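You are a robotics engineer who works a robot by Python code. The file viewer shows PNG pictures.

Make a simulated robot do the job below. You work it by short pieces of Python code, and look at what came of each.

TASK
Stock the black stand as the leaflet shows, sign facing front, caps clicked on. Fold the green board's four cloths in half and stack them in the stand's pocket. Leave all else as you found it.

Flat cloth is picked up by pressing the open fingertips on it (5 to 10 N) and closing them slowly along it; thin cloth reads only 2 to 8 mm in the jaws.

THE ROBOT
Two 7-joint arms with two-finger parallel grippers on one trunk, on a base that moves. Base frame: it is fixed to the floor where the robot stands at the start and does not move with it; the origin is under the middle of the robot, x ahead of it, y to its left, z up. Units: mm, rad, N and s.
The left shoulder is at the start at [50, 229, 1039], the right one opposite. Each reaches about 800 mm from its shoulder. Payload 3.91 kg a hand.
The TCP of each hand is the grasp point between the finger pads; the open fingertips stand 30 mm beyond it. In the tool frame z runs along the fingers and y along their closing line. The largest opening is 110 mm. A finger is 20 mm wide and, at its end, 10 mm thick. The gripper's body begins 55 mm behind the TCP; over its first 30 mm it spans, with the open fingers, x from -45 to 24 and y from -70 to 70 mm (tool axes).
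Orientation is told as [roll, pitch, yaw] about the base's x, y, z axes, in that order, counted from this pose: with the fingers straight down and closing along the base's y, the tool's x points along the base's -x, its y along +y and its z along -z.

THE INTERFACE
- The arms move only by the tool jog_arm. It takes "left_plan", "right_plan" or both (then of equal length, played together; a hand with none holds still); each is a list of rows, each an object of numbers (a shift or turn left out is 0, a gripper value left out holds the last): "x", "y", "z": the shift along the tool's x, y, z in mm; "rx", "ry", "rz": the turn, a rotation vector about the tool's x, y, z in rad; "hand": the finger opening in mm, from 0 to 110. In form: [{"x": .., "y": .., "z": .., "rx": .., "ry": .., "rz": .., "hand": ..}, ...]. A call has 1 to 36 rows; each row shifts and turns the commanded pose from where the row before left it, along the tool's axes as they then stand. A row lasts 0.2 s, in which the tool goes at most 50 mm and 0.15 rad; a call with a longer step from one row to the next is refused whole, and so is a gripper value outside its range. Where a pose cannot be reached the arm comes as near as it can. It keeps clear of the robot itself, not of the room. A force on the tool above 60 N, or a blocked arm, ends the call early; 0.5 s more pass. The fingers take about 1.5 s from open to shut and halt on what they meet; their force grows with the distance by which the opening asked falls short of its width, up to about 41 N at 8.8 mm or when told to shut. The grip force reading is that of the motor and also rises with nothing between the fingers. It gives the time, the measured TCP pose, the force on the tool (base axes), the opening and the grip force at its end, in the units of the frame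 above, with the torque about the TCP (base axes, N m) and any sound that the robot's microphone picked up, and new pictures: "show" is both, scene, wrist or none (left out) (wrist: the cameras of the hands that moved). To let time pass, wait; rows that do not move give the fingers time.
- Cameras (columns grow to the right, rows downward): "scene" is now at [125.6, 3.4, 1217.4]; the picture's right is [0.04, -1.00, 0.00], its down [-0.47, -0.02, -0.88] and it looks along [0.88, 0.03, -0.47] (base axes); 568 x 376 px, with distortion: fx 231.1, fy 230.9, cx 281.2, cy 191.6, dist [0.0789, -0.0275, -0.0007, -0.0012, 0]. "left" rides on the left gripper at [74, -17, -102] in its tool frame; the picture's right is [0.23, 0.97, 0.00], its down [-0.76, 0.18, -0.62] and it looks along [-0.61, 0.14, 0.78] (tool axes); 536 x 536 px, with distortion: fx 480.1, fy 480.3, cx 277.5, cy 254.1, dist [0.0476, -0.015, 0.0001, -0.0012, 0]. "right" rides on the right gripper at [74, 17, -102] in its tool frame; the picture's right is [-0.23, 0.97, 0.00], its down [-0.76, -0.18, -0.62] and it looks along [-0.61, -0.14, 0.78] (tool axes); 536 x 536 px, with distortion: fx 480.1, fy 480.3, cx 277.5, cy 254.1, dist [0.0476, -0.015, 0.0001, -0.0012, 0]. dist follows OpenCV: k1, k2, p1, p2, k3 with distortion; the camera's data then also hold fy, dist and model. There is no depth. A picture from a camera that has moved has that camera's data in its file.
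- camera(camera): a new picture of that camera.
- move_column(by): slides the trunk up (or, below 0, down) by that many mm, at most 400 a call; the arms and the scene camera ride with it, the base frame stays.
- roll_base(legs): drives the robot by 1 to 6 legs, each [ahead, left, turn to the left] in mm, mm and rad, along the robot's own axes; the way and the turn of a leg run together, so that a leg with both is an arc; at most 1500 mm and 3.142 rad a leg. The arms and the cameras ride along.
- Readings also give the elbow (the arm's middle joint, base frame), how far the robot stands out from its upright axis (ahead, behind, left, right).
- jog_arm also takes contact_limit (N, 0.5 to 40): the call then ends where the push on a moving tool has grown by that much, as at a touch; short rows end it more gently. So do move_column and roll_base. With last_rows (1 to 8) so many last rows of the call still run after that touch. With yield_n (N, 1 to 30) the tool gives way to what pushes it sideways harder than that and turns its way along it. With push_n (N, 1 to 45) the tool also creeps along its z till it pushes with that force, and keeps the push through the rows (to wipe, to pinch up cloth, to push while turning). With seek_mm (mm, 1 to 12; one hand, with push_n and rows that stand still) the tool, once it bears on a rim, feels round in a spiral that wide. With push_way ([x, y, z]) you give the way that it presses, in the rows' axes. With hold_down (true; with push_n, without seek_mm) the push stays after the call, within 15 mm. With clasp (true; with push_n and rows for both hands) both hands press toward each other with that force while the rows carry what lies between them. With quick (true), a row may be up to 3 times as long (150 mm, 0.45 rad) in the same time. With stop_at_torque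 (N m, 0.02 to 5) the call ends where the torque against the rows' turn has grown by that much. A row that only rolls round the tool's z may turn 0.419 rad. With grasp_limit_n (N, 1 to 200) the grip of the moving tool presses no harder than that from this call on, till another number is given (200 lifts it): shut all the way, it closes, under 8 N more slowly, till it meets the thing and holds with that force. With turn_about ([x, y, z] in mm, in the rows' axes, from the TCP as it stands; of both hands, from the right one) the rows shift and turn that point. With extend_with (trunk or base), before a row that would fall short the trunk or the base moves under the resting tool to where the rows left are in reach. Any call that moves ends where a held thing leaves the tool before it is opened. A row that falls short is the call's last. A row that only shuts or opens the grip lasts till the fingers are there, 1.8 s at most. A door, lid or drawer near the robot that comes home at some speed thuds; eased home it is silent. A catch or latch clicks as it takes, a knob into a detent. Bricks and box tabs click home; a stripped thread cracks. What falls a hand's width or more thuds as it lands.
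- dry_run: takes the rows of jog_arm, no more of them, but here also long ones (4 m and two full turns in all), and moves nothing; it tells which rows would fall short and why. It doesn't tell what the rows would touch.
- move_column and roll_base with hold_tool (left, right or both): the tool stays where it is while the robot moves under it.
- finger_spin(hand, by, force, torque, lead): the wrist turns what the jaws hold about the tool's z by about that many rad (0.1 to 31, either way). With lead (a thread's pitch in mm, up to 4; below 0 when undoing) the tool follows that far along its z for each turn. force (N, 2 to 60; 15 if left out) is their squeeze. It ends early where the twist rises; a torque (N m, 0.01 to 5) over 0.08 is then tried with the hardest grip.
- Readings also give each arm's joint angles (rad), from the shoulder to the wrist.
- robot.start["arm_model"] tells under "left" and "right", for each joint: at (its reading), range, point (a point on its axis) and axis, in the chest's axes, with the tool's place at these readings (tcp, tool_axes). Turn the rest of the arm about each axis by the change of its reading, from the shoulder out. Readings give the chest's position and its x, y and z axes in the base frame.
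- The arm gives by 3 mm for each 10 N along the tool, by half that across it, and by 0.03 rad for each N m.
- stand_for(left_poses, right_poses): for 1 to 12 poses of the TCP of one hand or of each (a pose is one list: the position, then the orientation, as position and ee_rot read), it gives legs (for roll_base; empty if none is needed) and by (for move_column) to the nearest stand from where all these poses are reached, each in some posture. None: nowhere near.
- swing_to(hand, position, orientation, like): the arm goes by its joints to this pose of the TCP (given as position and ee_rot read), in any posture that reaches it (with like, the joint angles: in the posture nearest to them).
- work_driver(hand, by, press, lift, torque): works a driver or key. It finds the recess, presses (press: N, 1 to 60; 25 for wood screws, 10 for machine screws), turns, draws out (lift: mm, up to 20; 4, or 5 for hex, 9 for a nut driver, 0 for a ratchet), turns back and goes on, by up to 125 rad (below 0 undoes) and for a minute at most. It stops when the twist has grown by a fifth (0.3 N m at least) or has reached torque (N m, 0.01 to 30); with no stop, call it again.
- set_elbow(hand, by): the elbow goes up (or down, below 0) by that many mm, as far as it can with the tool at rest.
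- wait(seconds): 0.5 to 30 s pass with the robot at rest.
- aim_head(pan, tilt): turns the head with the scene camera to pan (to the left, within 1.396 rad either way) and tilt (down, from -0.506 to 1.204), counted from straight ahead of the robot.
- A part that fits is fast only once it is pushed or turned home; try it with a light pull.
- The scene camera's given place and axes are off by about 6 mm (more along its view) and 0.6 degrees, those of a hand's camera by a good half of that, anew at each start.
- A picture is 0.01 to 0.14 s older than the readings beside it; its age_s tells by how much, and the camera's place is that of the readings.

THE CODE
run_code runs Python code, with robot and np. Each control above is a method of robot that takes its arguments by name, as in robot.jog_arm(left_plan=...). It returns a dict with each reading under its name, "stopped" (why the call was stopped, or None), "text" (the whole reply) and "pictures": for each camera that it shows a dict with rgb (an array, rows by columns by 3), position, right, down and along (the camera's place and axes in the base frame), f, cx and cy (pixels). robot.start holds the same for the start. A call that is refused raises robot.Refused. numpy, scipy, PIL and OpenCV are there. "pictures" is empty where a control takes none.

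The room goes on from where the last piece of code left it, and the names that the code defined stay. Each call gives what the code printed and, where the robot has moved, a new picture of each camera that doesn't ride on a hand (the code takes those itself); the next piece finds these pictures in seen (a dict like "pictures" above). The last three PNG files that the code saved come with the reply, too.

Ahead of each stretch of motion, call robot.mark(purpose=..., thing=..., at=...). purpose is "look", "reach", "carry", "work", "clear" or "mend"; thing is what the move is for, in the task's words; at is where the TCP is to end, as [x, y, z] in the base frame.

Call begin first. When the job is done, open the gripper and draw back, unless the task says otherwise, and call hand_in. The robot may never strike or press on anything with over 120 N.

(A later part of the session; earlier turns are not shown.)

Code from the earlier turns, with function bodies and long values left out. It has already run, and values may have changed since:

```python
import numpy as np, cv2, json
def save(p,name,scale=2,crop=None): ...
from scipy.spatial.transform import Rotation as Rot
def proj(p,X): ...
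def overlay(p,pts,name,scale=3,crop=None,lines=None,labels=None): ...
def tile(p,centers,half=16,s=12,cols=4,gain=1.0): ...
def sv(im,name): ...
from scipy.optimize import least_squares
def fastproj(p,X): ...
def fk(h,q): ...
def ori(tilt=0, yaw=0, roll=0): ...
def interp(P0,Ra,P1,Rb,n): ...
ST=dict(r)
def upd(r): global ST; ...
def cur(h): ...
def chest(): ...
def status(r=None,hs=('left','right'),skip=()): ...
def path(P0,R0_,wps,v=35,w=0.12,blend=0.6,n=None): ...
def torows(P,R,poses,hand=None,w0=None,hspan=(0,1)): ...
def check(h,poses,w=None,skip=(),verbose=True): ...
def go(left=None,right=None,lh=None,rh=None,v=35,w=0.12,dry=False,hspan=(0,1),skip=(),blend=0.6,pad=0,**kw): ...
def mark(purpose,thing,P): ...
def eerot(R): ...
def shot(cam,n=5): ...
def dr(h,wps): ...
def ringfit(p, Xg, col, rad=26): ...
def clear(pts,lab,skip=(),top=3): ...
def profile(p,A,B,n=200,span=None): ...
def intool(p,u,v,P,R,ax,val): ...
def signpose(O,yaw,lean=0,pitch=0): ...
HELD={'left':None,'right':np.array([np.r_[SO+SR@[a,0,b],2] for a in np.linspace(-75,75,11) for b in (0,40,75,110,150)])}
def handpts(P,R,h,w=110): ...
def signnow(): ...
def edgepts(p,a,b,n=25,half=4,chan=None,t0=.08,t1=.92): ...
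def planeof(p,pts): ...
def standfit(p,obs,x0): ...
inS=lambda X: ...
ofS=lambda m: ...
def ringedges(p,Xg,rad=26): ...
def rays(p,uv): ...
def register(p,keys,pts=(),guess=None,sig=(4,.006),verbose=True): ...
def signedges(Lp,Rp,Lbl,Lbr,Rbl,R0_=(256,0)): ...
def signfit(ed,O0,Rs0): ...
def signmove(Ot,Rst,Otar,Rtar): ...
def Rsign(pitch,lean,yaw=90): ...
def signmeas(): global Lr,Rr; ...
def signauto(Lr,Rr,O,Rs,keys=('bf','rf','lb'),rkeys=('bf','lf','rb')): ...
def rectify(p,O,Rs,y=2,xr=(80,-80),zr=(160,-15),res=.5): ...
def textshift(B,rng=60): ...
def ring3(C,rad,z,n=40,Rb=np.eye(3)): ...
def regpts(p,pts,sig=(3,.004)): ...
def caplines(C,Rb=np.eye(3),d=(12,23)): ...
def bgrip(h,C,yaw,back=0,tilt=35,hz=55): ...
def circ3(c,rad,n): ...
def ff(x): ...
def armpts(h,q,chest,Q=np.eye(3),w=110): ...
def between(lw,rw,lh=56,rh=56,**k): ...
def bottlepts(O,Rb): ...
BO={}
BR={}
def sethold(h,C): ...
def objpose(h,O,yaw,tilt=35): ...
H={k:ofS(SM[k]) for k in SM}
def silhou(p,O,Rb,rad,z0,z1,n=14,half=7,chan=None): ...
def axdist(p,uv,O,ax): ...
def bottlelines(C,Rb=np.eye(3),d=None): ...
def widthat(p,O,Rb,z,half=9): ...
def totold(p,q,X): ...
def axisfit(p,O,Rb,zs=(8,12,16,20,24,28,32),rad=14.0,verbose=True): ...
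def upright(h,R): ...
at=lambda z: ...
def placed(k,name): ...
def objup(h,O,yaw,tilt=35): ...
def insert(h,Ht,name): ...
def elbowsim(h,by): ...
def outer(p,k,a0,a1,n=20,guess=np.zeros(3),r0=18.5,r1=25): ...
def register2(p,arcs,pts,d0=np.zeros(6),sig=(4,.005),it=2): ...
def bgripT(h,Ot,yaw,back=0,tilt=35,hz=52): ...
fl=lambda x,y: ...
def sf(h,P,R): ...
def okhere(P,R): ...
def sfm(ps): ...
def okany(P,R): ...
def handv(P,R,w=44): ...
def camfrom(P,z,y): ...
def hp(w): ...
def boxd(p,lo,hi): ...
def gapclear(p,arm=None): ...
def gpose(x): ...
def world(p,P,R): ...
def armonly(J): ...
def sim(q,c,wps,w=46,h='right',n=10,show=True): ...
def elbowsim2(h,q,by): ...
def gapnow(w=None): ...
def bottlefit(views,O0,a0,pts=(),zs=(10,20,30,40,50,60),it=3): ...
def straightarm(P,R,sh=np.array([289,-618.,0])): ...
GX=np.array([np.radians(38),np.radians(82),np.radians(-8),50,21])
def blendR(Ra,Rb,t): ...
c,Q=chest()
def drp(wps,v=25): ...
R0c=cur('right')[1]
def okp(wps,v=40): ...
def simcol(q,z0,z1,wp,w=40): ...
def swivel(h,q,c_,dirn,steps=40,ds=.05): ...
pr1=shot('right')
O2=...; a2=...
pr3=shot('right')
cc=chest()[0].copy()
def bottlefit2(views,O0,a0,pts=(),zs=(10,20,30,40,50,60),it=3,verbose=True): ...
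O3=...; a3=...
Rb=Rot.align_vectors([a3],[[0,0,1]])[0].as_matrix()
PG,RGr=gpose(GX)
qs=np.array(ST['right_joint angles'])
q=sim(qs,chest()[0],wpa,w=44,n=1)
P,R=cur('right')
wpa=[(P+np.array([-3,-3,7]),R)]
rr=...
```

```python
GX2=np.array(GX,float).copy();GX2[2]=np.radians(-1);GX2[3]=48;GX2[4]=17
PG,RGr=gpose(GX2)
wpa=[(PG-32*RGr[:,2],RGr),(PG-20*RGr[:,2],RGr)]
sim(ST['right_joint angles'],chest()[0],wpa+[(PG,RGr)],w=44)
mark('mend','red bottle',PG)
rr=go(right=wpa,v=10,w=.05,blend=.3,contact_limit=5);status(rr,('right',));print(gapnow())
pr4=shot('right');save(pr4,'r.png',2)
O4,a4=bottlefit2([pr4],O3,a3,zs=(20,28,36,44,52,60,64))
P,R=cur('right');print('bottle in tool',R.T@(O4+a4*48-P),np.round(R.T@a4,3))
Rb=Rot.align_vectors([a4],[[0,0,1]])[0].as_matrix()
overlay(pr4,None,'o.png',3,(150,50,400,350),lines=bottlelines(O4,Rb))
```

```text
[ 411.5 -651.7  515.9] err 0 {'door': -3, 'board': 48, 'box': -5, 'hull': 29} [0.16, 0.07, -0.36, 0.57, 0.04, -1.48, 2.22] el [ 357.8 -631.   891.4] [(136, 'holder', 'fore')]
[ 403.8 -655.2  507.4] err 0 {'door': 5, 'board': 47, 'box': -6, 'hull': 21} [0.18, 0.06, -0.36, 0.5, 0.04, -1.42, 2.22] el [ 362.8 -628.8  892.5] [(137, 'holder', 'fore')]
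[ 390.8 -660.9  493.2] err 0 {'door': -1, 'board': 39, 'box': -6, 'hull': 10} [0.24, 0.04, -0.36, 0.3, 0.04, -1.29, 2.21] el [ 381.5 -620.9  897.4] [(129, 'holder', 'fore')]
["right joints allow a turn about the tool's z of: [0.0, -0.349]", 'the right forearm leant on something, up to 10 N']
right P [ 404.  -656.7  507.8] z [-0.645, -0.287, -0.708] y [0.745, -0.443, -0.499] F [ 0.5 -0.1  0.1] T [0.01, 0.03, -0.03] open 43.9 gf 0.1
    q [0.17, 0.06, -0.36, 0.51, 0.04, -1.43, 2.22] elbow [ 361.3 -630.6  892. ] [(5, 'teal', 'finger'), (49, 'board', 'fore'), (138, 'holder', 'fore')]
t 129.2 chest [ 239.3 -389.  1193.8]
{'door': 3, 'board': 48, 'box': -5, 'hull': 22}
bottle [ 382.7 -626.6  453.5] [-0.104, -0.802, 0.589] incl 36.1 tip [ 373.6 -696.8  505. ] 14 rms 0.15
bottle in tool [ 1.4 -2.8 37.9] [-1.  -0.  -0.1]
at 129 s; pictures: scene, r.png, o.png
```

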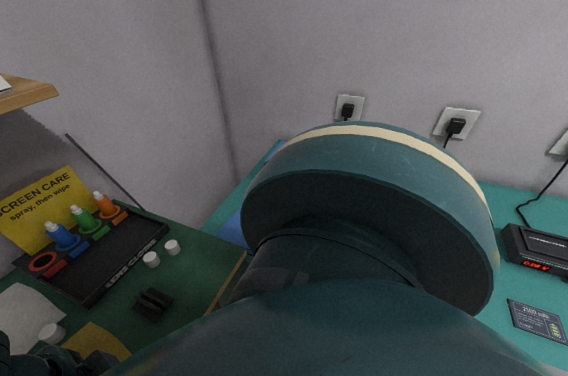

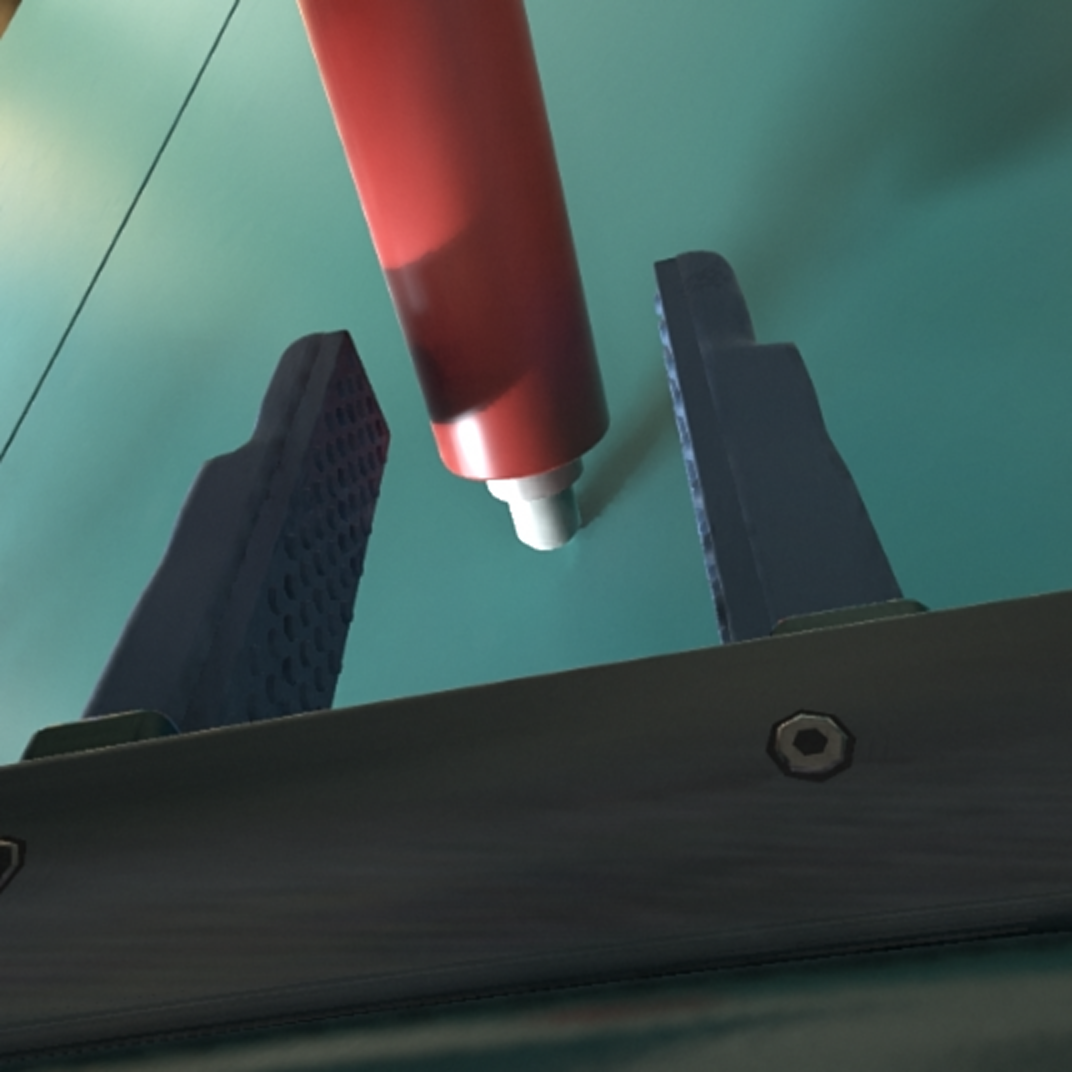

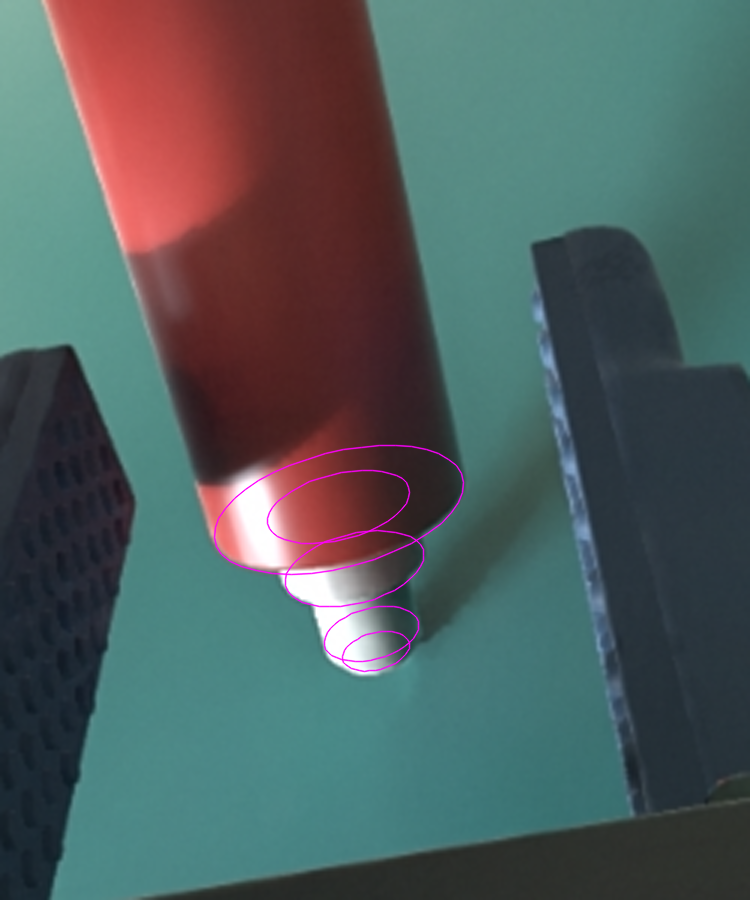

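```python
P,R=cur('right');Pg=P+R@np.array([.5,-2.3,21])
wpa=[(P+R@np.array([.3,-2.3,7]),R),(Pg,R)]
ok,tx=okp(wpa,6);print(tx)
if ok:
    rr=go(right=wpa,v=6,blend=.3,contact_limit=4);status(rr,('right',));print(gapnow())
    pr5=shot('right');save(pr5,'r.png',2)
    O5,a5=bottlefit2([pr5],O4,a4,zs=(12,20,28,36,44))
    P,R=cur('right');bt=R.T@(O5+a5*48-P);print('bottle in tool',bt,np.round(R.T@a5,3))
    if not rr['stopped'] and abs(bt[1]+.5)<2 and bt[2]<21:
        rr=upd(robot.jog_arm(right_plan=[{'hand':34},{'hand':28},{'hand':21},{'x':0},{'x':0}]));status(rr,('right',))
        pr6=shot('right');save(pr6,'r2.png',2)
```

```text
every row is in reach
["right joints allow a turn about the tool's z of: [0.0, -0.175]"]
right P [ 389.4 -660.7  493.6] z [-0.645, -0.287, -0.708] y [0.745, -0.443, -0.499] F [ 0.3  0.2 -0.3] T [-0.01, 0.04, 0.02] open 43.9 gf 0.1
    q [0.22, 0.04, -0.36, 0.35, 0.03, -1.32, 2.22] elbow [ 374.3 -623.   894.9] [(0, 'teal', 'finger'), (44, 'board', 'fore'), (135, 'holder', 'fore')]
t 130.9 chest [ 239.4 -389.  1193.8]
{'door': -1, 'board': 44, 'box': -7, 'hull': 9}
bottle [ 382.9 -626.6  453.5] [-0.124, -0.817, 0.564] incl 34.3 tip [ 372.1 -698.1  502.8] 10 rms 0.20
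bottle in tool [ 0.  -0.5 18.7] [-1.  -0.  -0.1]
["right joints allow a turn about the tool's z of: [0.0, -0.175]"]
right P [ 388.5 -660.8  493.8] z [-0.646, -0.286, -0.708] y [0.744, -0.445, -0.499] F [-0.1  1.2  0.1] T [0.03, -0.05, -0.03] open 26.6 gf 23.0
    q [0.21, 0.04, -0.36, 0.36, 0.03, -1.32, 2.22] elbow [ 372.6 -624.7  893.8] [(3, 'teal', 'body'), (46, 'board', 'fore'), (137, 'holder', 'fore')]
t 132.3 chest [ 239.4 -389.  1193.8]
at 132 s; pictures: scene, r.png, r2.png
```

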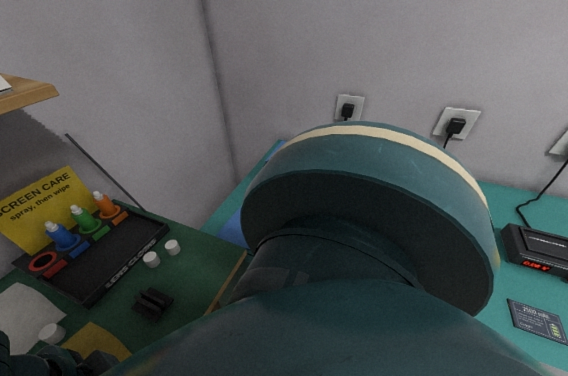

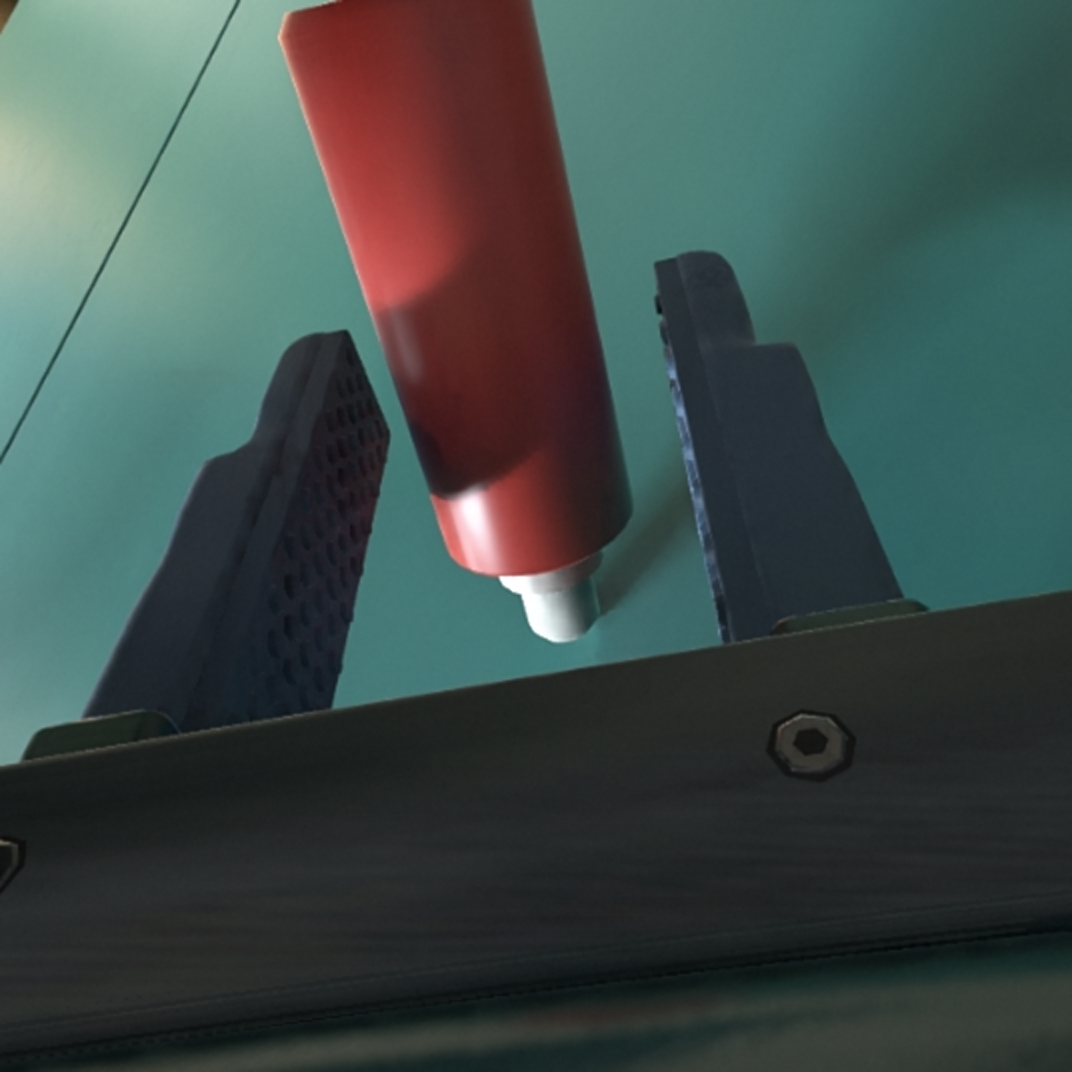

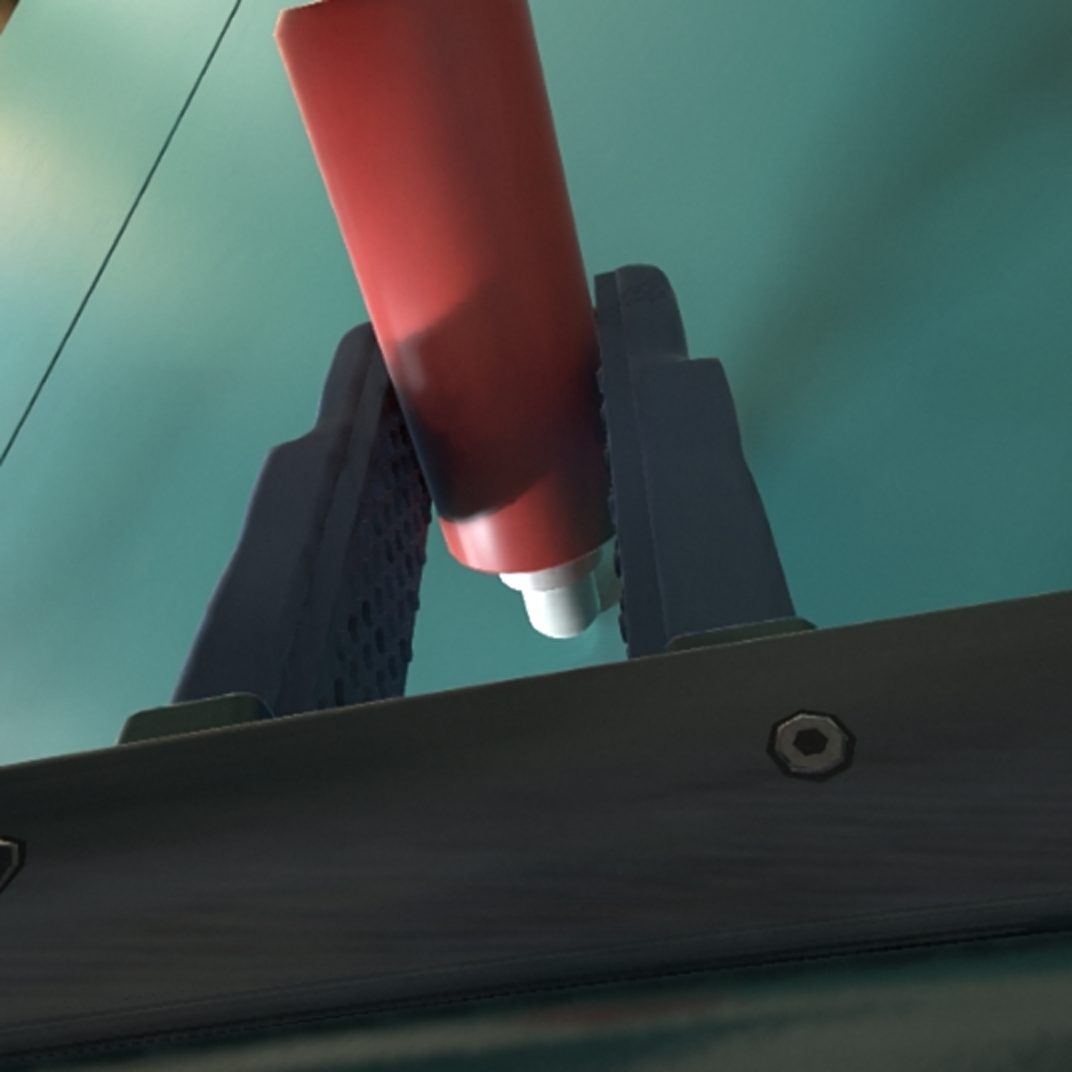

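```python
sv(tile(pr6,[(281,312),(140,15),(200,2)],half=20,s=8,cols=3),'t.png')
O6,a6=bottlefit2([pr6],O5,a5,pts=[(pr6,87.5,np.array([281.5,308.]),1.5)],zs=(6,12,18,24,30,36))
P,R=cur('right');print('bottom in tool',R.T@(O6-P),np.round(R.T@a6,3))
Rb=Rot.align_vectors([a6],[[0,0,1]])[0].as_matrix()
overlay(pr6,None,'o.png',3,(110,0,400,340),lines=bottlelines(O6,Rb))
BO['right']=R.T@(O6-P);BR['right']=R.T@Rb;HELD['right']=bottlepts(BO['right'],BR['right'])
RG=R.copy();PGa=P.copy()
_hp0=hp
def hp(w): return np.vstack([_hp0(w),HELD['right']]) if HELD['right'] is not None else _hp0(w)
cc=chest()[0].copy();q=np.array(ST['right_joint angles'])
A=(P+np.array([12,8,14]),RG)
q=sim(q,cc,[A],w=27)
for up in (45,86):
    J=fk('right',q)[2]@Q.T+cc+[0,0,up];print(up,{k:round(v) for k,v in gapclear(world(hp(27),A[0]+[0,0,up],RG),armonly(J)).items()})
for C in [((415,-646,535),blendR(R0c,RG,.7)),((412,-646,528),blendR(R0c,RG,.7)),((412,-648,535),blendR(R0c,RG,.8))]:
    q2=sim(q,cc+[0,0,45],[C],w=27)
    J=fk('right',q2)[2]@Q.T+cc+[0,0,86];print('  top',{k:round(v) for k,v in gapclear(world(hp(27),np.array(C[0])+[0,0,41],C[1]),armonly(J)).items()})
```

```text
bottle [ 381.  -626.2  452.5] [-0.091, -0.799, 0.595] incl 36.5 tip [ 373.  -696.1  504.5] 12 rms 0.17
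bottom in tool [48.7 -0.3 24.3] [-1.  -0.  -0.1]
[ 400.5 -652.8  507.8] err 0 {'door': -6, 'board': 47, 'box': -8, 'hull': -9} [0.16, 0.06, -0.36, 0.53, 0.03, -1.44, 2.23] el [ 356.7 -629.6  890.7] [(141, 'holder', 'fore')]
45 {'door': 1, 'board': 28, 'box': 0, 'hull': 49}
86 {'door': 1, 'board': 6, 'box': 0, 'hull': 90}
[ 415 -646  535] err 0 {'door': 1, 'board': 31, 'box': -3, 'hull': 33} [0.04, 0.1, -0.36, 0.74, 0.04, -1.29, 2.19] el [ 321.1 -642.7  930.8] [(138, 'holder', 'fore')]
  top {'door': 7, 'board': 25, 'box': -2, 'hull': 74}
[ 412 -646  528] err 0 {'door': 1, 'board': 30, 'box': -5, 'hull': 26} [0.06, 0.09, -0.36, 0.67, 0.04, -1.25, 2.19] el [ 327.2 -639.3  931.2] [(139, 'holder', 'fore')]
  top {'door': 7, 'board': 28, 'box': -2, 'hull': 67}
[ 412 -648  535] err 0 {'door': 1, 'board': 29, 'box': -2, 'hull': 32} [0.11, 0.08, -0.36, 0.6, 0.04, -1.31, 2.2] el [ 342.2 -634.4  933.1] [(128, 'holder', 'fore')]
  top {'door': 5, 'board': 17, 'box': -2, 'hull': 73}
at 132 s; pictures: t.png, o.png
```

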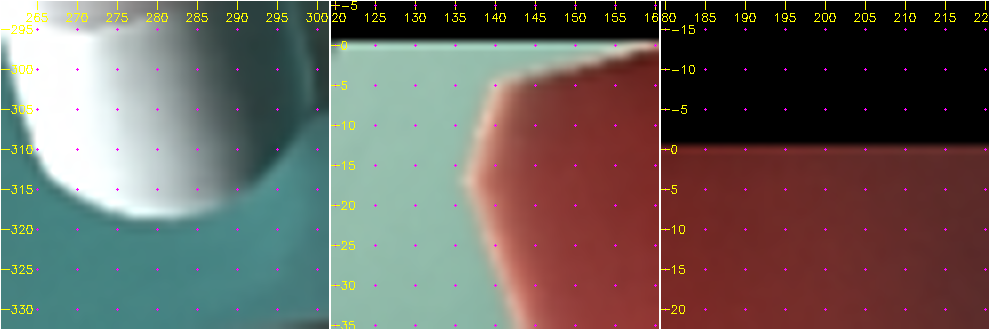

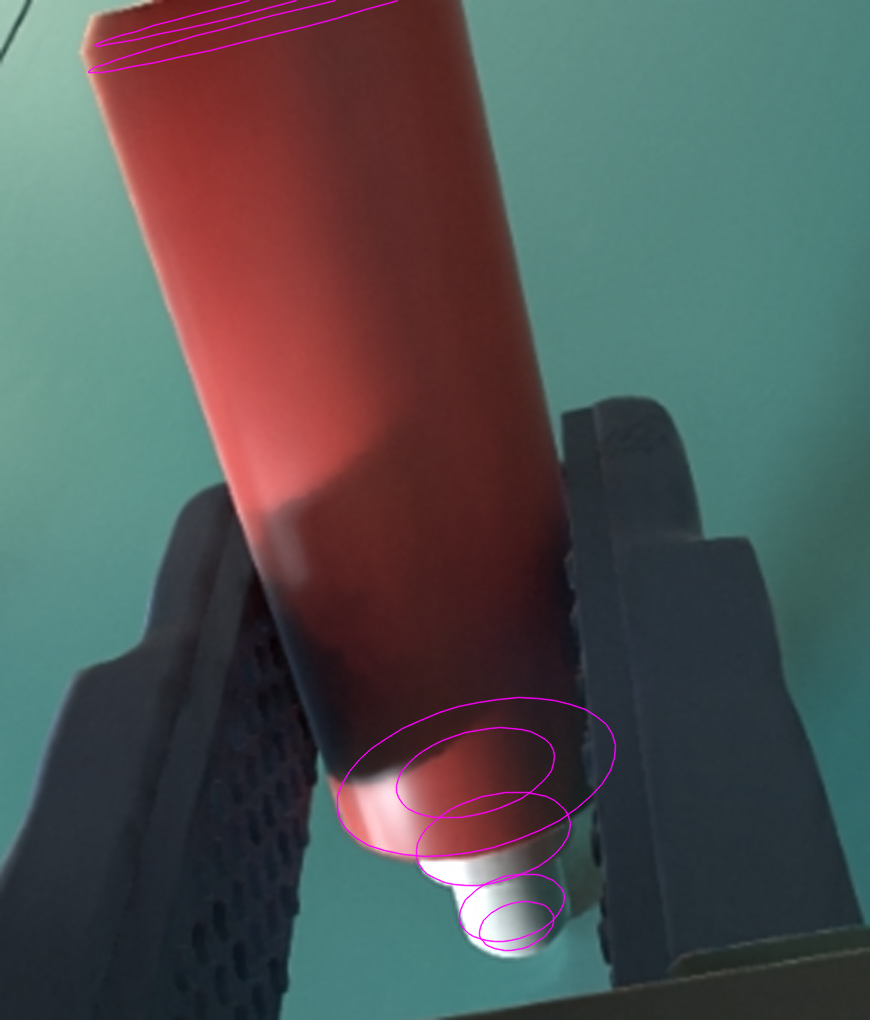

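```python
BO['right']=BO['right']-1.3*BR['right'][:,2];HELD['right']=bottlepts(BO['right'],BR['right'])
mark('mend','red bottle',(418,-643,586))
ok,tx=okp([A],8);print(tx)
assert ok
rr=go(right=[A],v=8,contact_limit=6);status(rr,('right',));assert not rr['stopped']
rr=upd(robot.move_column(by=52));status(rr,('right',));print(gapnow());assert not rr['stopped']
C=((417,-644,553),blendR(R0c,RG,.68))
q2=sim(ST['right_joint angles'],chest()[0],[C],w=27)
J=fk('right',q2)[2]@Q.T+chest()[0]+[0,0,34];print('  top',{k:round(v) for k,v in gapclear(world(hp(27),np.array(C[0])+[0,0,34],C[1]),armonly(J)).items()})
print(okp([C],12)[1])
pr7=shot('right');save(pr7,'r.png',1)
```

```text
every row is in reach
["right joints allow a turn about the tool's z of: [0.0, -0.349]"]
right P [ 401.1 -653.   508.4] z [-0.645, -0.287, -0.708] y [0.745, -0.443, -0.499] F [-0.  -0.1 -0.7] T [-0.01, 0.01, 0.01] open 26.6 gf 23.5
    q [0.16, 0.06, -0.36, 0.54, 0.03, -1.44, 2.22] elbow [ 356.2 -630.1  891. ] [(2, 'teal', 'held'), (53, 'board', 'fore'), (141, 'holder', 'fore')]
t 133.9 chest [ 239.4 -389.1 1193.8]
right P [ 400.7 -652.8  559.3] z [-0.645, -0.287, -0.708] y [0.745, -0.443, -0.499] F [ 0.2  0.4 -0.6] T [-0.04, 0.03, 0.03] open 26.6 gf 23.5
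    q [0.16, 0.06, -0.36, 0.53, 0.03, -1.44, 2.22] elbow [ 357.4 -629.2  942.1] [(1, 'teal', 'held'), (25, 'board', 'fore'), (115, 'holder', 'fore')]
t 135.1 chest [ 239.3 -389.  1245.3]
{'door': 2, 'board': 24, 'box': 0, 'hull': 54}
[ 417 -644  553] err 0 {'door': 2, 'board': 28, 'box': -3, 'hull': 51} [-0.01, 0.12, -0.36, 0.86, 0.05, -1.34, 2.19] el [ 306.3 -649.   936.7] [(133, 'holder', 'fore')]
  top {'door': 10, 'board': 25, 'box': -3, 'hull': 85}
every row is in reach
at 135 s; pictures: scene, r.png
```

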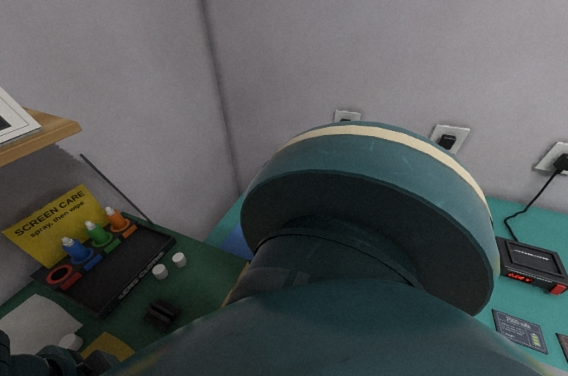

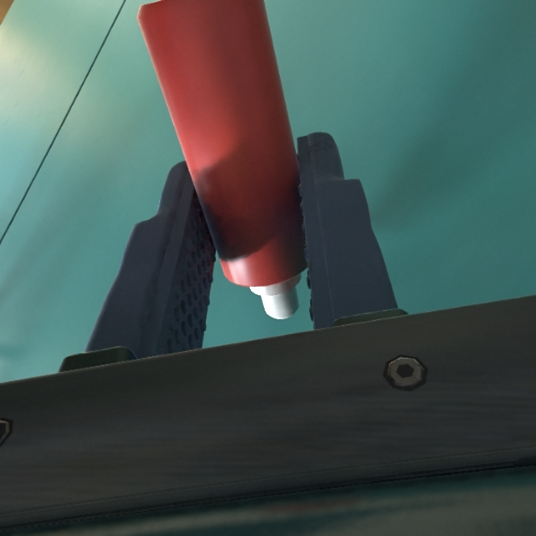

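```python
rr=go(right=[C],v=12,w=.07,contact_limit=6);status(rr,('right',));assert not rr['stopped']
rr=upd(robot.move_column(by=34));status(rr,('right',));print(gapnow());assert not rr['stopped']
UP=[((421,-638,625),blendR(R0c,RG,.3)),((414,-635,685),R0c),((408,-635,755),R0c),((406,-635,790),ori(2,-96)),((410,-636,850),ori(2,-94)),((428,-646,900),ori(2,-92)),((460,-662,945),ori(4,-88)),((512,-708,965),ori(9,-58))]
q=sim(ST['right_joint angles'],chest()[0],UP,w=27)
print(okp(UP,35)[1])
for W_ in ([((520,-690,975),ori(45,-28)),((512,-645,965),ori(83,0))],[((525,-700,975),ori(45,-25)),((515,-660,965),ori(83,0))],[((525,-700,980),ori(45,-20)),((515,-665,965),ori(83,10))]):
    print(W_[-1][0]);qq=sim(q,chest()[0],W_,w=27);print(dr('right',UP+W_))
```

```text
["right joints allow a turn about the tool's z of: [0.873, -1.222]"]
right P [ 417.5 -644.   553.5] z [-0.46, -0.232, -0.857] y [0.861, -0.351, -0.367] F [-0.5 -0.3 -0.2] T [0.04, -0.08, 0.01] open 26.6 gf 23.3
    q [-0.01, 0.12, -0.35, 0.86, 0.04, -1.35, 2.19] elbow [ 306.4 -649.1  937. ] [(11, 'teal', 'held'), (46, 'board', 'fore'), (132, 'holder', 'fore')]
t 137.3 chest [ 239.4 -388.9 1245.4]
right P [ 417.5 -643.6  586.9] z [-0.46, -0.231, -0.858] y [0.861, -0.35, -0.368] F [-0.3 -0.4 -0.6] T [0.04, -0.05, -0.02] open 26.6 gf 23.9
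    q [-0.0, 0.12, -0.36, 0.85, 0.05, -1.34, 2.19] elbow [ 308.5 -648.7  971.9] [(10, 'teal', 'held'), (24, 'board', 'fore'), (110, 'holder', 'fore')]
t 138.3 chest [ 239.6 -388.9 1280.6]
{'door': 10, 'board': 25, 'box': -4, 'hull': 85}
[ 421 -638  625] err 0 {'door': 11, 'board': 19, 'box': -3, 'hull': 89} [-0.27, 0.24, -0.34, 1.35, 0.09, -1.26, 2.15] el [ 227.9 -686.2  984.1] [(103, 'holder', 'wrist')]
[ 414 -635  685] err 0 {'door': 10, 'board': 10, 'box': -3, 'hull': 134} [-0.5, 0.36, -0.29, 1.74, 0.14, -1.17, 2.14] el [ 165.7 -720.7 1015.3] [(125, 'holder', 'wrist')]
[ 408 -635  755] err 0 {'door': 10, 'board': 23, 'box': -3, 'hull': 200} [-0.61, 0.41, -0.25, 2.03, 0.16, -1.35, 2.17] el [ 143.7 -737.9 1034.5] [(97, 'holder', 'cam')]
[ 406 -635  790] err 0 {'door': 10, 'board': 21, 'box': -3, 'hull': 267} [-0.63, 0.47, -0.24, 2.16, 0.18, -1.44, 2.13] el [ 140.8 -753.1 1044.3] [(102, 'holder', 'cam')]
[ 410 -636  850] err 0 {'door': 11, 'board': 20, 'box': -1, 'hull': 304} [-0.64, 0.51, -0.2, 2.36, 0.24, -1.62, 2.13] el [ 143.3 -766.7 1051.1] [(108, 'holder', 'cam')]
[ 428 -646  900] err 0 {'door': 12, 'board': 26, 'box': 28, 'hull': 363} [-0.56, 0.55, -0.12, 2.48, 0.36, -1.8, 2.11] el [ 165.5 -778.8 1046.1] [(107, 'device', 'upper')]
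[ 460 -662  945] err 1 {'door': 26, 'board': 17, 'box': 49, 'hull': 413} [-0.37, 0.6, -0.07, 2.51, 0.5, -2.0, 2.07] el [ 215.1 -790.7 1033.8] [(87, 'device', 'upper')]
[ 512 -708  965] err 0 {'door': 56, 'board': 22, 'box': 86, 'hull': 453} [-0.26, 0.84, -0.04, 2.43, 0.67, -1.89, 1.62] el [ 257.5 -848.  1074.7] [(68, 'device', 'upper')]
every row is in reach
(512, -645, 965)
[ 520 -690  975] err 35 {'door': 52, 'board': 22, 'box': 48, 'hull': 469} [-0.37, 0.97, -0.53, 2.49, -0.3, -1.51, 1.51] el [ 241.8 -868.6 1104. ] [(78, 'cap4', 'finger')]
[ 512 -645  965] err 0 {'door': 30, 'board': 0, 'box': 30, 'hull': 425} [-0.59, 1.06, -0.76, 2.26, -1.5, -1.13, 2.01] el [ 211.1 -881.2 1136.4] [(83, 'cap4', 'held')]
right hand would fall short: row 9, 10 (row 9: joint 4 at its end (1 is at the shoulder); short by 15.0 mm and 0.541 rad; another posture of the arm reaches the last pose; with extend_with the robot looks for a place from which the rows are in reach)
(515, -660, 965)
[ 525 -700  975] err 23 {'door': 52, 'board': 22, 'box': 59, 'hull': 470} [-0.48, 1.03, -0.39, 2.51, -0.24, -1.4, 1.48] el [ 230.8 -880.4 1125.9] [(86, 'cap4', 'finger')]
[ 515 -660  965] err 0 {'door': 36, 'board': 6, 'box': 46, 'hull': 425} [-0.74, 1.02, -0.56, 2.26, -1.53, -1.03, 2.06] el [ 187.9 -877.  1143.4] [(83, 'cap4', 'held')]
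right hand would fall short: row 9, 10 (row 9: joint 4 at its end (1 is at the shoulder); short by 12.0 mm and 0.559 rad; another posture of the arm reaches the last pose; with extend_with the robot looks for a place from which the rows are in reach)
(515, -665, 965)
[ 525 -700  980] err 35 {'door': 55, 'board': 25, 'box': 68, 'hull': 472} [-0.58, 1.04, -0.28, 2.49, -0.22, -1.26, 1.41] el [ 218.5 -882.4 1134.7] [(81, 'cap4', 'finger')]
[ 515 -665  965] err 0 {'door': 21, 'board': 2, 'box': 63, 'hull': 425} [-0.95, 0.98, -0.26, 2.23, -1.75, -0.74, 2.28] el [ 157.4 -872.4 1162.4] [(83, 'cap4', 'held')]
right hand would fall short: row 9, 10 (row 9: joint 4 at its end (1 is at the shoulder); short by 15.0 mm and 0.646 rad; another posture of the arm reaches the last pose; with extend_with the robot looks for a place from which the rows are in reach)
at 138 s; pictures: scene
```

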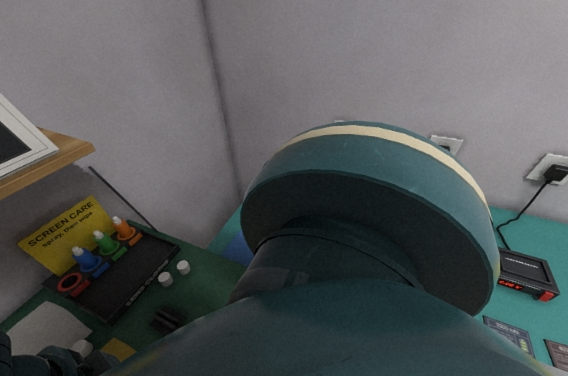

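```python
UP=[((420,-638,625),blendR(R0c,RG,.3)),((411,-635,680),R0c),((407,-635,755),R0c),((406,-635,790),ori(2,-96)),((410,-636,850),ori(2,-94)),((428,-648,900),ori(2,-92)),((462,-668,945),ori(4,-86)),((525,-715,965),ori(9,-58))]
SPOT=np.array([562,-630,890.])   # told frame
Pd,Rd=objup('right',SPOT,20,83);print(Pd,Rd[:,2])
q=sim(ST['right_joint angles'],chest()[0],UP,w=27,show=False)
for W_ in ([((588,-728,975),ori(30,-15)),((580,-680,968),ori(60,12)),(Pd+[0,0,14],Rd)],[((590,-735,975),ori(28,-12)),((585,-690,968),ori(55,15)),(Pd+[0,0,14],Rd)]):
    qq=sim(q,chest()[0],W_+[(Pd,Rd)],w=27)
    ps_=path(*cur('right'),UP+W_,48,.145,.3);print(len(ps_),robot.dry_run(right_plan=torows(*cur('right'),ps_[:36]))['text'])
for t,yw in ((60,24),(40,28),(35,28)):
    Pq,Rq=bgripT('right',SPOT,yw,tilt=t);qq=sim(qq,chest()[0],[(Pq,Rq)],w=40)
Ht=H['R']
HELD_=HELD['right'];HELD['right']=None
for wp_ in [((600,-620,975),ori(35,20)),((720,-540,990),ori(35,0)),bgripT('right',Ht+[0,0,10],0),bgripT('right',Ht-[0,0,24],0)]:
    qq=sim(qq,chest()[0],[wp_],w=27)
HELD['right']=HELD_
```

```text
[ 545.3 -635.2  942.8] [ 0.9  0.3 -0.1]
[ 588 -728  975] err 0 {'door': 56, 'board': 26, 'box': 133, 'hull': 476} [-0.33, 1.1, -0.08, 2.38, 0.5, -1.33, 1.05] el [ 263.4 -893.5 1140.3] [(79, 'cap4', 'finger')]
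[ 580 -680  968] err 0 {'door': 46, 'board': 15, 'box': 115, 'hull': 476} [-0.81, 0.93, 0.05, 2.36, -0.13, -0.48, 0.92] el [ 171.3 -867.  1138.5] [(49, 'cap4', 'held')]
[ 545.3 -635.2  956.8] err 0 {'door': 21, 'board': 12, 'box': 72, 'hull': 418} [-0.87, 0.43, 0.07, 2.18, -0.46, 0.2, 0.76] el [  89.4 -749.1 1083.4] [(51, 'cap4', 'held')]
[ 545.3 -635.2  942.8] err 0 {'door': 12, 'board': -2, 'box': 72, 'hull': 404} [-0.85, 0.41, 0.06, 2.12, -0.46, 0.24, 0.74] el [  91.2 -742.2 1077.2] [(50, 'cap4', 'held')]
29 every row is in reach
[ 590 -735  975] err 0 {'door': 57, 'board': 27, 'box': 137, 'hull': 476} [-0.36, 1.12, -0.02, 2.35, 0.59, -1.3, 0.96] el [ 261.9 -896.3 1146.2] [(84, 'cap4', 'finger')]
[ 585 -690  968] err 0 {'door': 45, 'board': 15, 'box': 134, 'hull': 478} [-0.81, 1.0, 0.12, 2.34, 0.18, -0.5, 0.7] el [ 184.4 -879.5 1151.1] [(51, 'cap4', 'finger')]
[ 545.3 -635.2  956.8] err 0 {'door': 21, 'board': 12, 'box': 72, 'hull': 418} [-0.87, 0.48, 0.04, 2.18, -0.17, 0.19, 0.5] el [  94.2 -763.1 1088.4] [(51, 'cap4', 'held')]
[ 545.3 -635.2  942.8] err 0 {'door': 12, 'board': -2, 'box': 72, 'hull': 404} [-0.85, 0.47, 0.02, 2.12, -0.18, 0.22, 0.48] el [  96.5 -758.4 1082.7] [(50, 'cap4', 'held')]
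29 every row is in reach
[ 550.7 -634.5  949. ] err 0 {'door': 14, 'board': -4, 'box': 72, 'hull': 410} [-0.83, 0.89, -0.04, 2.34, -0.01, -0.33, 0.63] el [ 160.6 -858.9 1133.9] [(49, 'cap4', 'finger')]
[ 553.8 -633.8  952.7] err 0 {'door': 51, 'board': -3, 'box': 90, 'hull': 445} [-0.52, 1.24, -0.23, 2.43, 0.38, -0.73, 0.63] el [ 255.5 -909.2 1179.1] [(47, 'cap4', 'finger')]
[ 554.7 -633.3  953.5] err 0 {'door': 52, 'board': 1, 'box': 105, 'hull': 449} [-0.38, 1.24, -0.3, 2.43, 0.5, -0.86, 0.57] el [ 268.7 -908.6 1173.7] [(47, 'cap4', 'finger')]
[ 600 -620  975] err 0 {'door': 77, 'board': 34, 'box': 108, 'hull': 480} [-0.09, 1.02, -0.4, 2.4, 0.53, -1.15, 0.58] el [ 295.  -878.6 1112.1] [(33, 'cap4', 'finger')]
[ 720 -540  990] err 0 {'door': 104, 'board': 55, 'box': 120, 'hull': 508} [0.42, 0.45, -0.65, 2.03, 0.23, -1.6, 0.75] el [ 421.8 -741.9 1028.2] [(39, 'stand', 'finger')]
[ 826.7 -502.8  995.6] err 0 {'door': 113, 'board': 69, 'box': 132, 'hull': 529} [0.69, 0.25, -0.68, 1.56, 0.24, -1.47, 0.66] el [ 495.3 -681.4 1056.2] [(13, 'sign', 'finger')]
[ 826.7 -502.8  961.6] err 0 {'door': 131, 'board': 40, 'box': 128, 'hull': 545} [0.65, 0.25, -0.7, 1.51, 0.21, -1.38, 0.67] el [ 485.6 -680.7 1047.5] [(8, 'blue', 'finger')]
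at 138 s; pictures: scene
```

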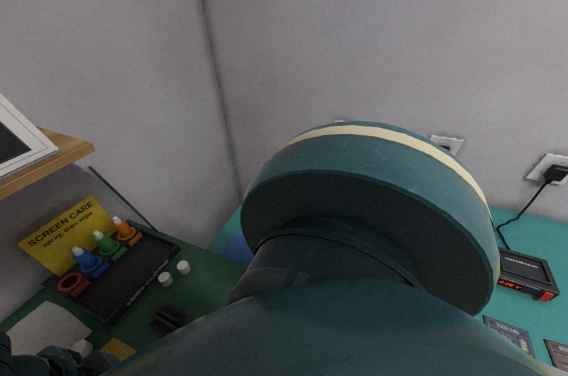

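```python
W_=[((590,-735,975),ori(28,-12)),((585,-690,968),ori(55,15)),(Pd+[0,0,16],Rd)]
mark('mend','red bottle',Pd)
rr=go(right=UP[:4],v=25,w=.1,blend=.3,contact_limit=6);status(rr,('right',));print(gapnow());assert not rr['stopped']
ps_=path(*cur('right'),UP[4:]+W_,30,.12,.3);print(len(ps_));t=robot.dry_run(right_plan=torows(*cur('right'),ps_))['text'];print(t);assert 'every row' in t
rr=go(right=UP[4:]+W_,v=30,w=.12,blend=.3);status(rr,('right',))
pr8=shot('right');pl8=shot('left');save(pr8,'r.png',2);save(pl8,'l.png',2)
```

```text
["right joints allow a turn about the tool's z of: [1.222, -6.283]"]
right P [ 406.4 -635.5  790.5] z [-0.006, -0.037, -0.999] y [0.995, -0.1, -0.002] F [-1.1  0.4 -0.8] T [-0.04, -0.17, 0.02] open 26.6 gf 23.5
    q [-0.64, 0.46, -0.24, 2.17, 0.18, -1.45, 2.12] elbow [ 140.5 -750.9 1041.9] [(19, 'teal', 'held'), (20, 'board', 'body'), (102, 'holder', 'cam')]
t 147.0 chest [ 239.4 -389.  1279.3]
{'door': 11, 'board': 22, 'box': -1, 'hull': 299}
29
every row is in reach
["right joints allow a turn about the tool's z of: [3.84, -3.491]"]
right P [ 545.7 -636.4  957.8] z [0.935, 0.331, -0.13] y [-0.335, 0.942, -0.006] F [-5.2  3.4 -2.2] T [-0.05, -0.33, -0.58] open 26.6 gf 23.0
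    q [-0.86, 0.4, 0.09, 2.18, -0.6, 0.22, 0.89] elbow [  86.3 -739.4 1079.1] [(13, 'board', 'held'), (18, 'teal', 'cam'), (50, 'cap4', 'held')]
t 153.2 chest [ 239.4 -388.8 1279.7]
at 153 s; pictures: scene, r.png, l.png
```

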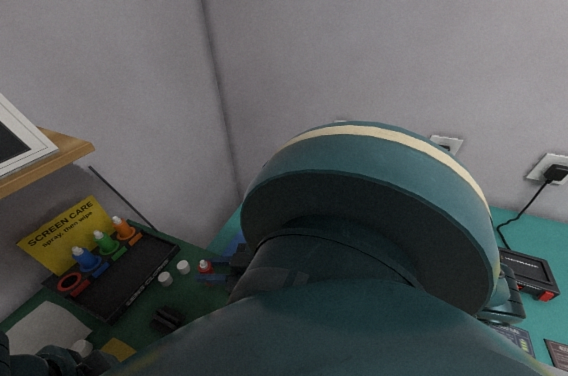

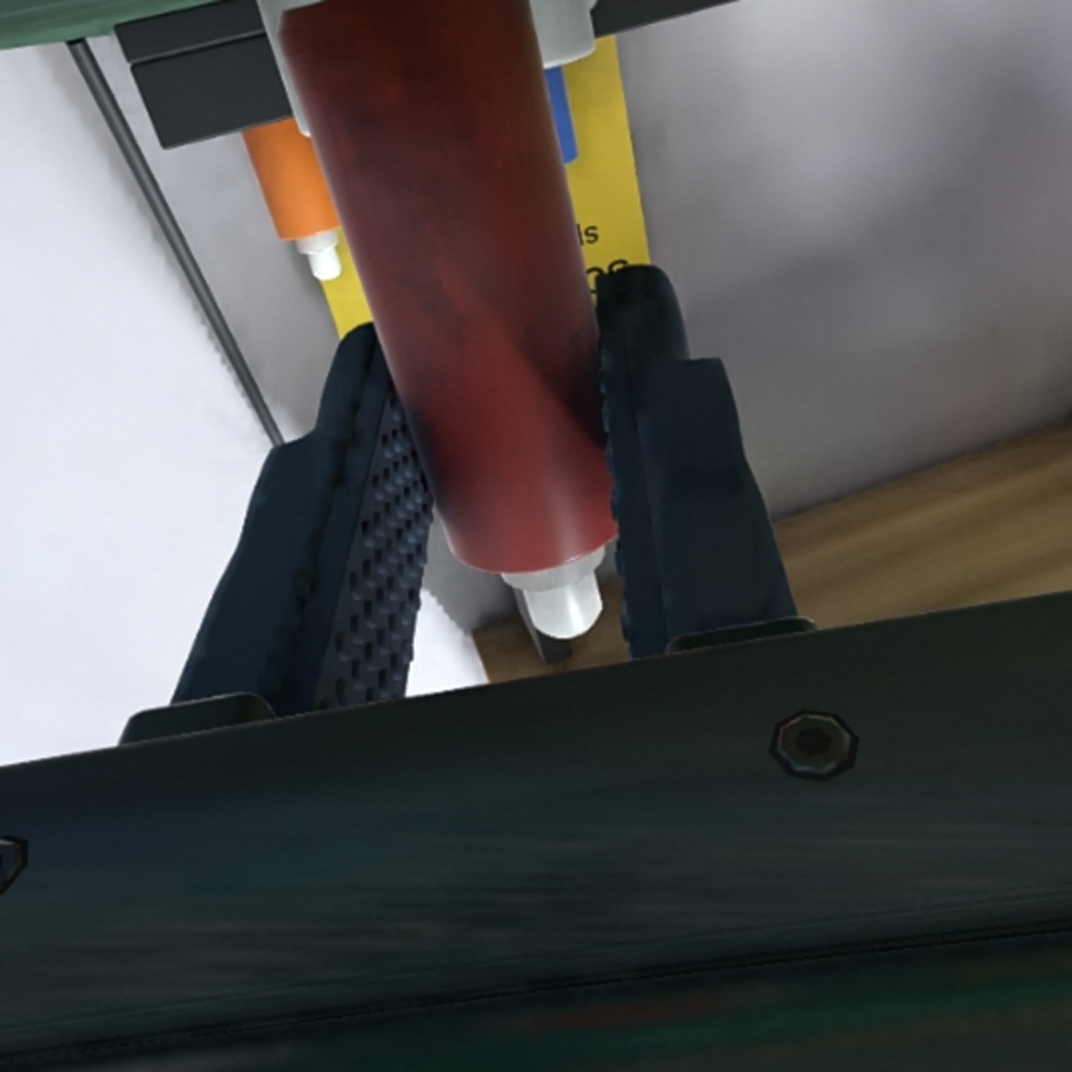

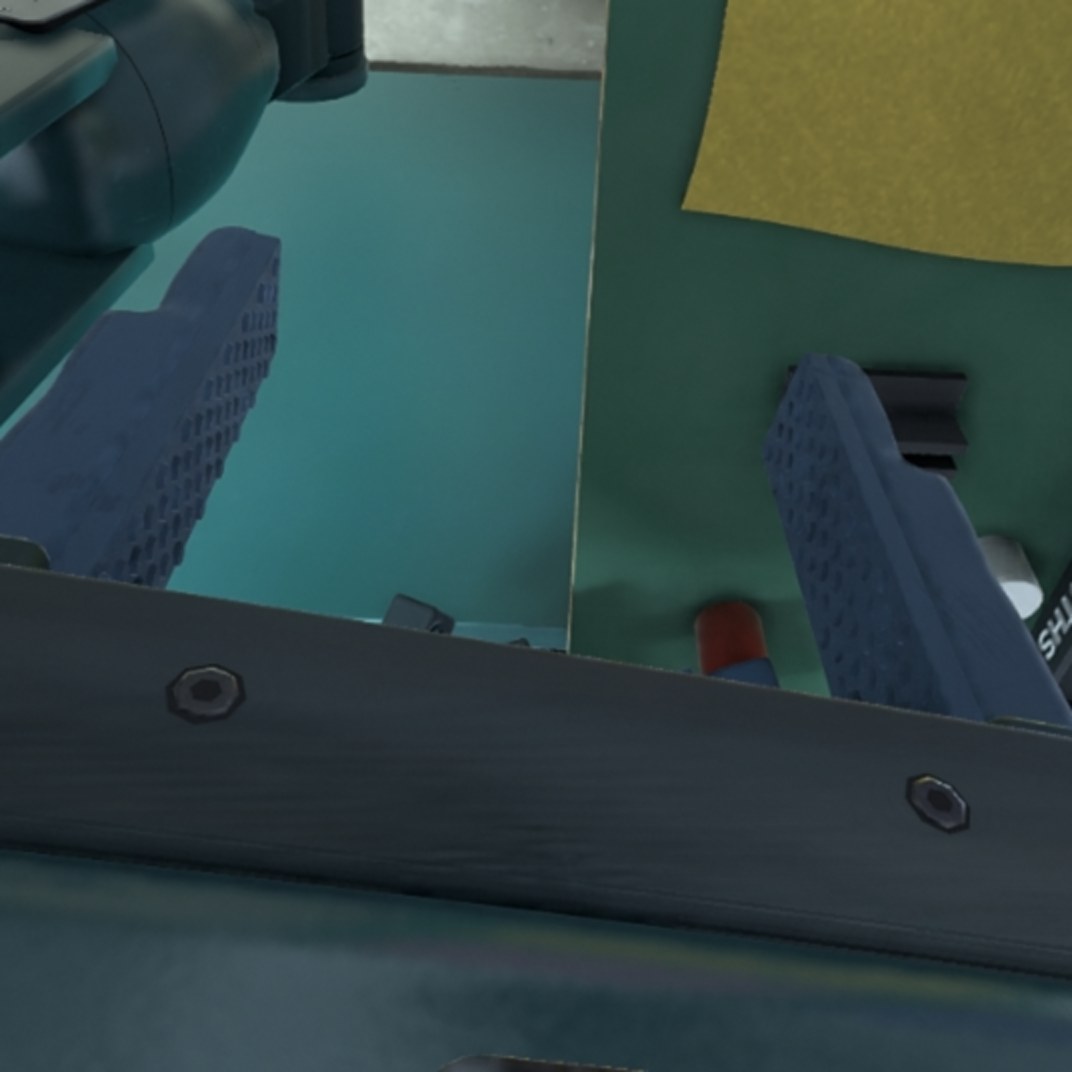

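```python
P,R=cur('right')
mark('mend','red bottle',Pd)
rr=go(right=[(Pd+[0,0,5],Rd),(Pd-[0,0,6],Rd,2.5)],v=6,blend=.1,contact_limit=2.5,pad=1);status(rr,('right',))
P,R=cur('right');print('bottom',P+R@BO['right'])
pr9=shot('right');save(pr9,'r.png',1)
```

```text
STOPPED: stopped in row 3 (right hand): the force on the tool changed by as much as was asked; the commanded pose now lies on the row's line, as far along as the tool got
["right joints allow a turn about the tool's z of: [3.84, -3.491]", "stopped in row 3 (right hand): the force on the tool changed by as much as was asked; the commanded pose now lies on the row's line, as far along as the tool got"]
right P [ 545.7 -636.   953.9] z [0.932, 0.337, -0.134] y [-0.341, 0.94, -0.008] F [ 0.2 -0.7  0.4] T [0.0, 0.04, 0.07] open 26.6 gf 23.1
    q [-0.86, 0.4, 0.08, 2.17, -0.6, 0.22, 0.88] elbow [  87.2 -739.9 1077.9] [(9, 'board', 'held'), (16, 'teal', 'cam'), (50, 'cap4', 'held')]
t 154.4 chest [ 239.4 -388.9 1279.7]
bottom [ 562.4 -630.7  901.1]
at 154 s; pictures: scene, r.png
```

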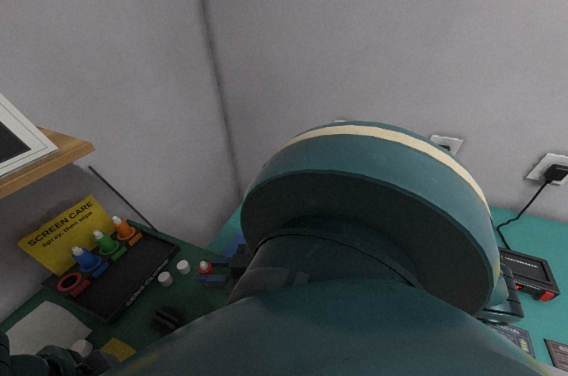

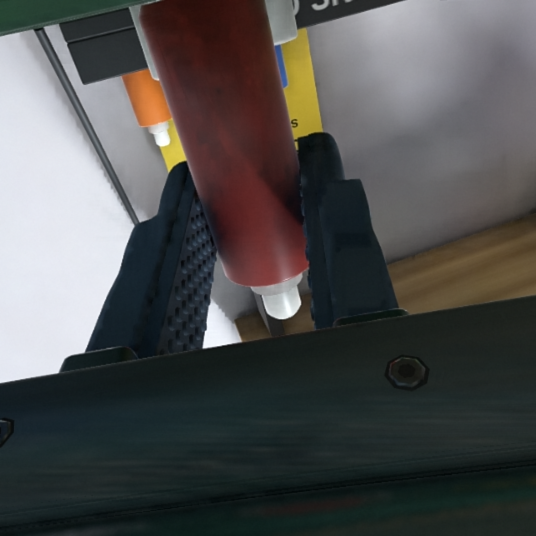

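```python
rr=go(right=[(Pd+[0,0,4],Rd),(Pd-[0,0,7],Rd,2.5)],v=5,blend=.1,contact_limit=3,pad=1);status(rr,('right',))
P,R=cur('right');print('bottom',P+R@BO['right'])
pr9=shot('right');save(pr9,'r.png',1);pl9=shot('left');save(pl9,'l.png',4,(290,250,450,380))
```

```text
STOPPED: stopped in row 3 (right hand): the force on the tool changed by as much as was asked; the commanded pose now lies on the row's line, as far along as the tool got
["right joints allow a turn about the tool's z of: [3.84, -3.491]", "stopped in row 3 (right hand): the force on the tool changed by as much as was asked; the commanded pose now lies on the row's line, as far along as the tool got"]
right P [ 545.5 -635.8  953.9] z [0.933, 0.336, -0.132] y [-0.34, 0.941, -0.008] F [ 0.1 -0.   0.1] T [-0.01, -0.07, -0.07] open 26.6 gf 23.5
    q [-0.86, 0.4, 0.08, 2.17, -0.6, 0.22, 0.88] elbow [  87.2 -739.9 1077.9] [(10, 'board', 'held'), (15, 'teal', 'cam'), (50, 'cap4', 'held')]
t 155.4 chest [ 239.4 -388.9 1279.6]
bottom [ 562.3 -630.5  901.1]
at 155 s; pictures: scene, r.png, l.png
```

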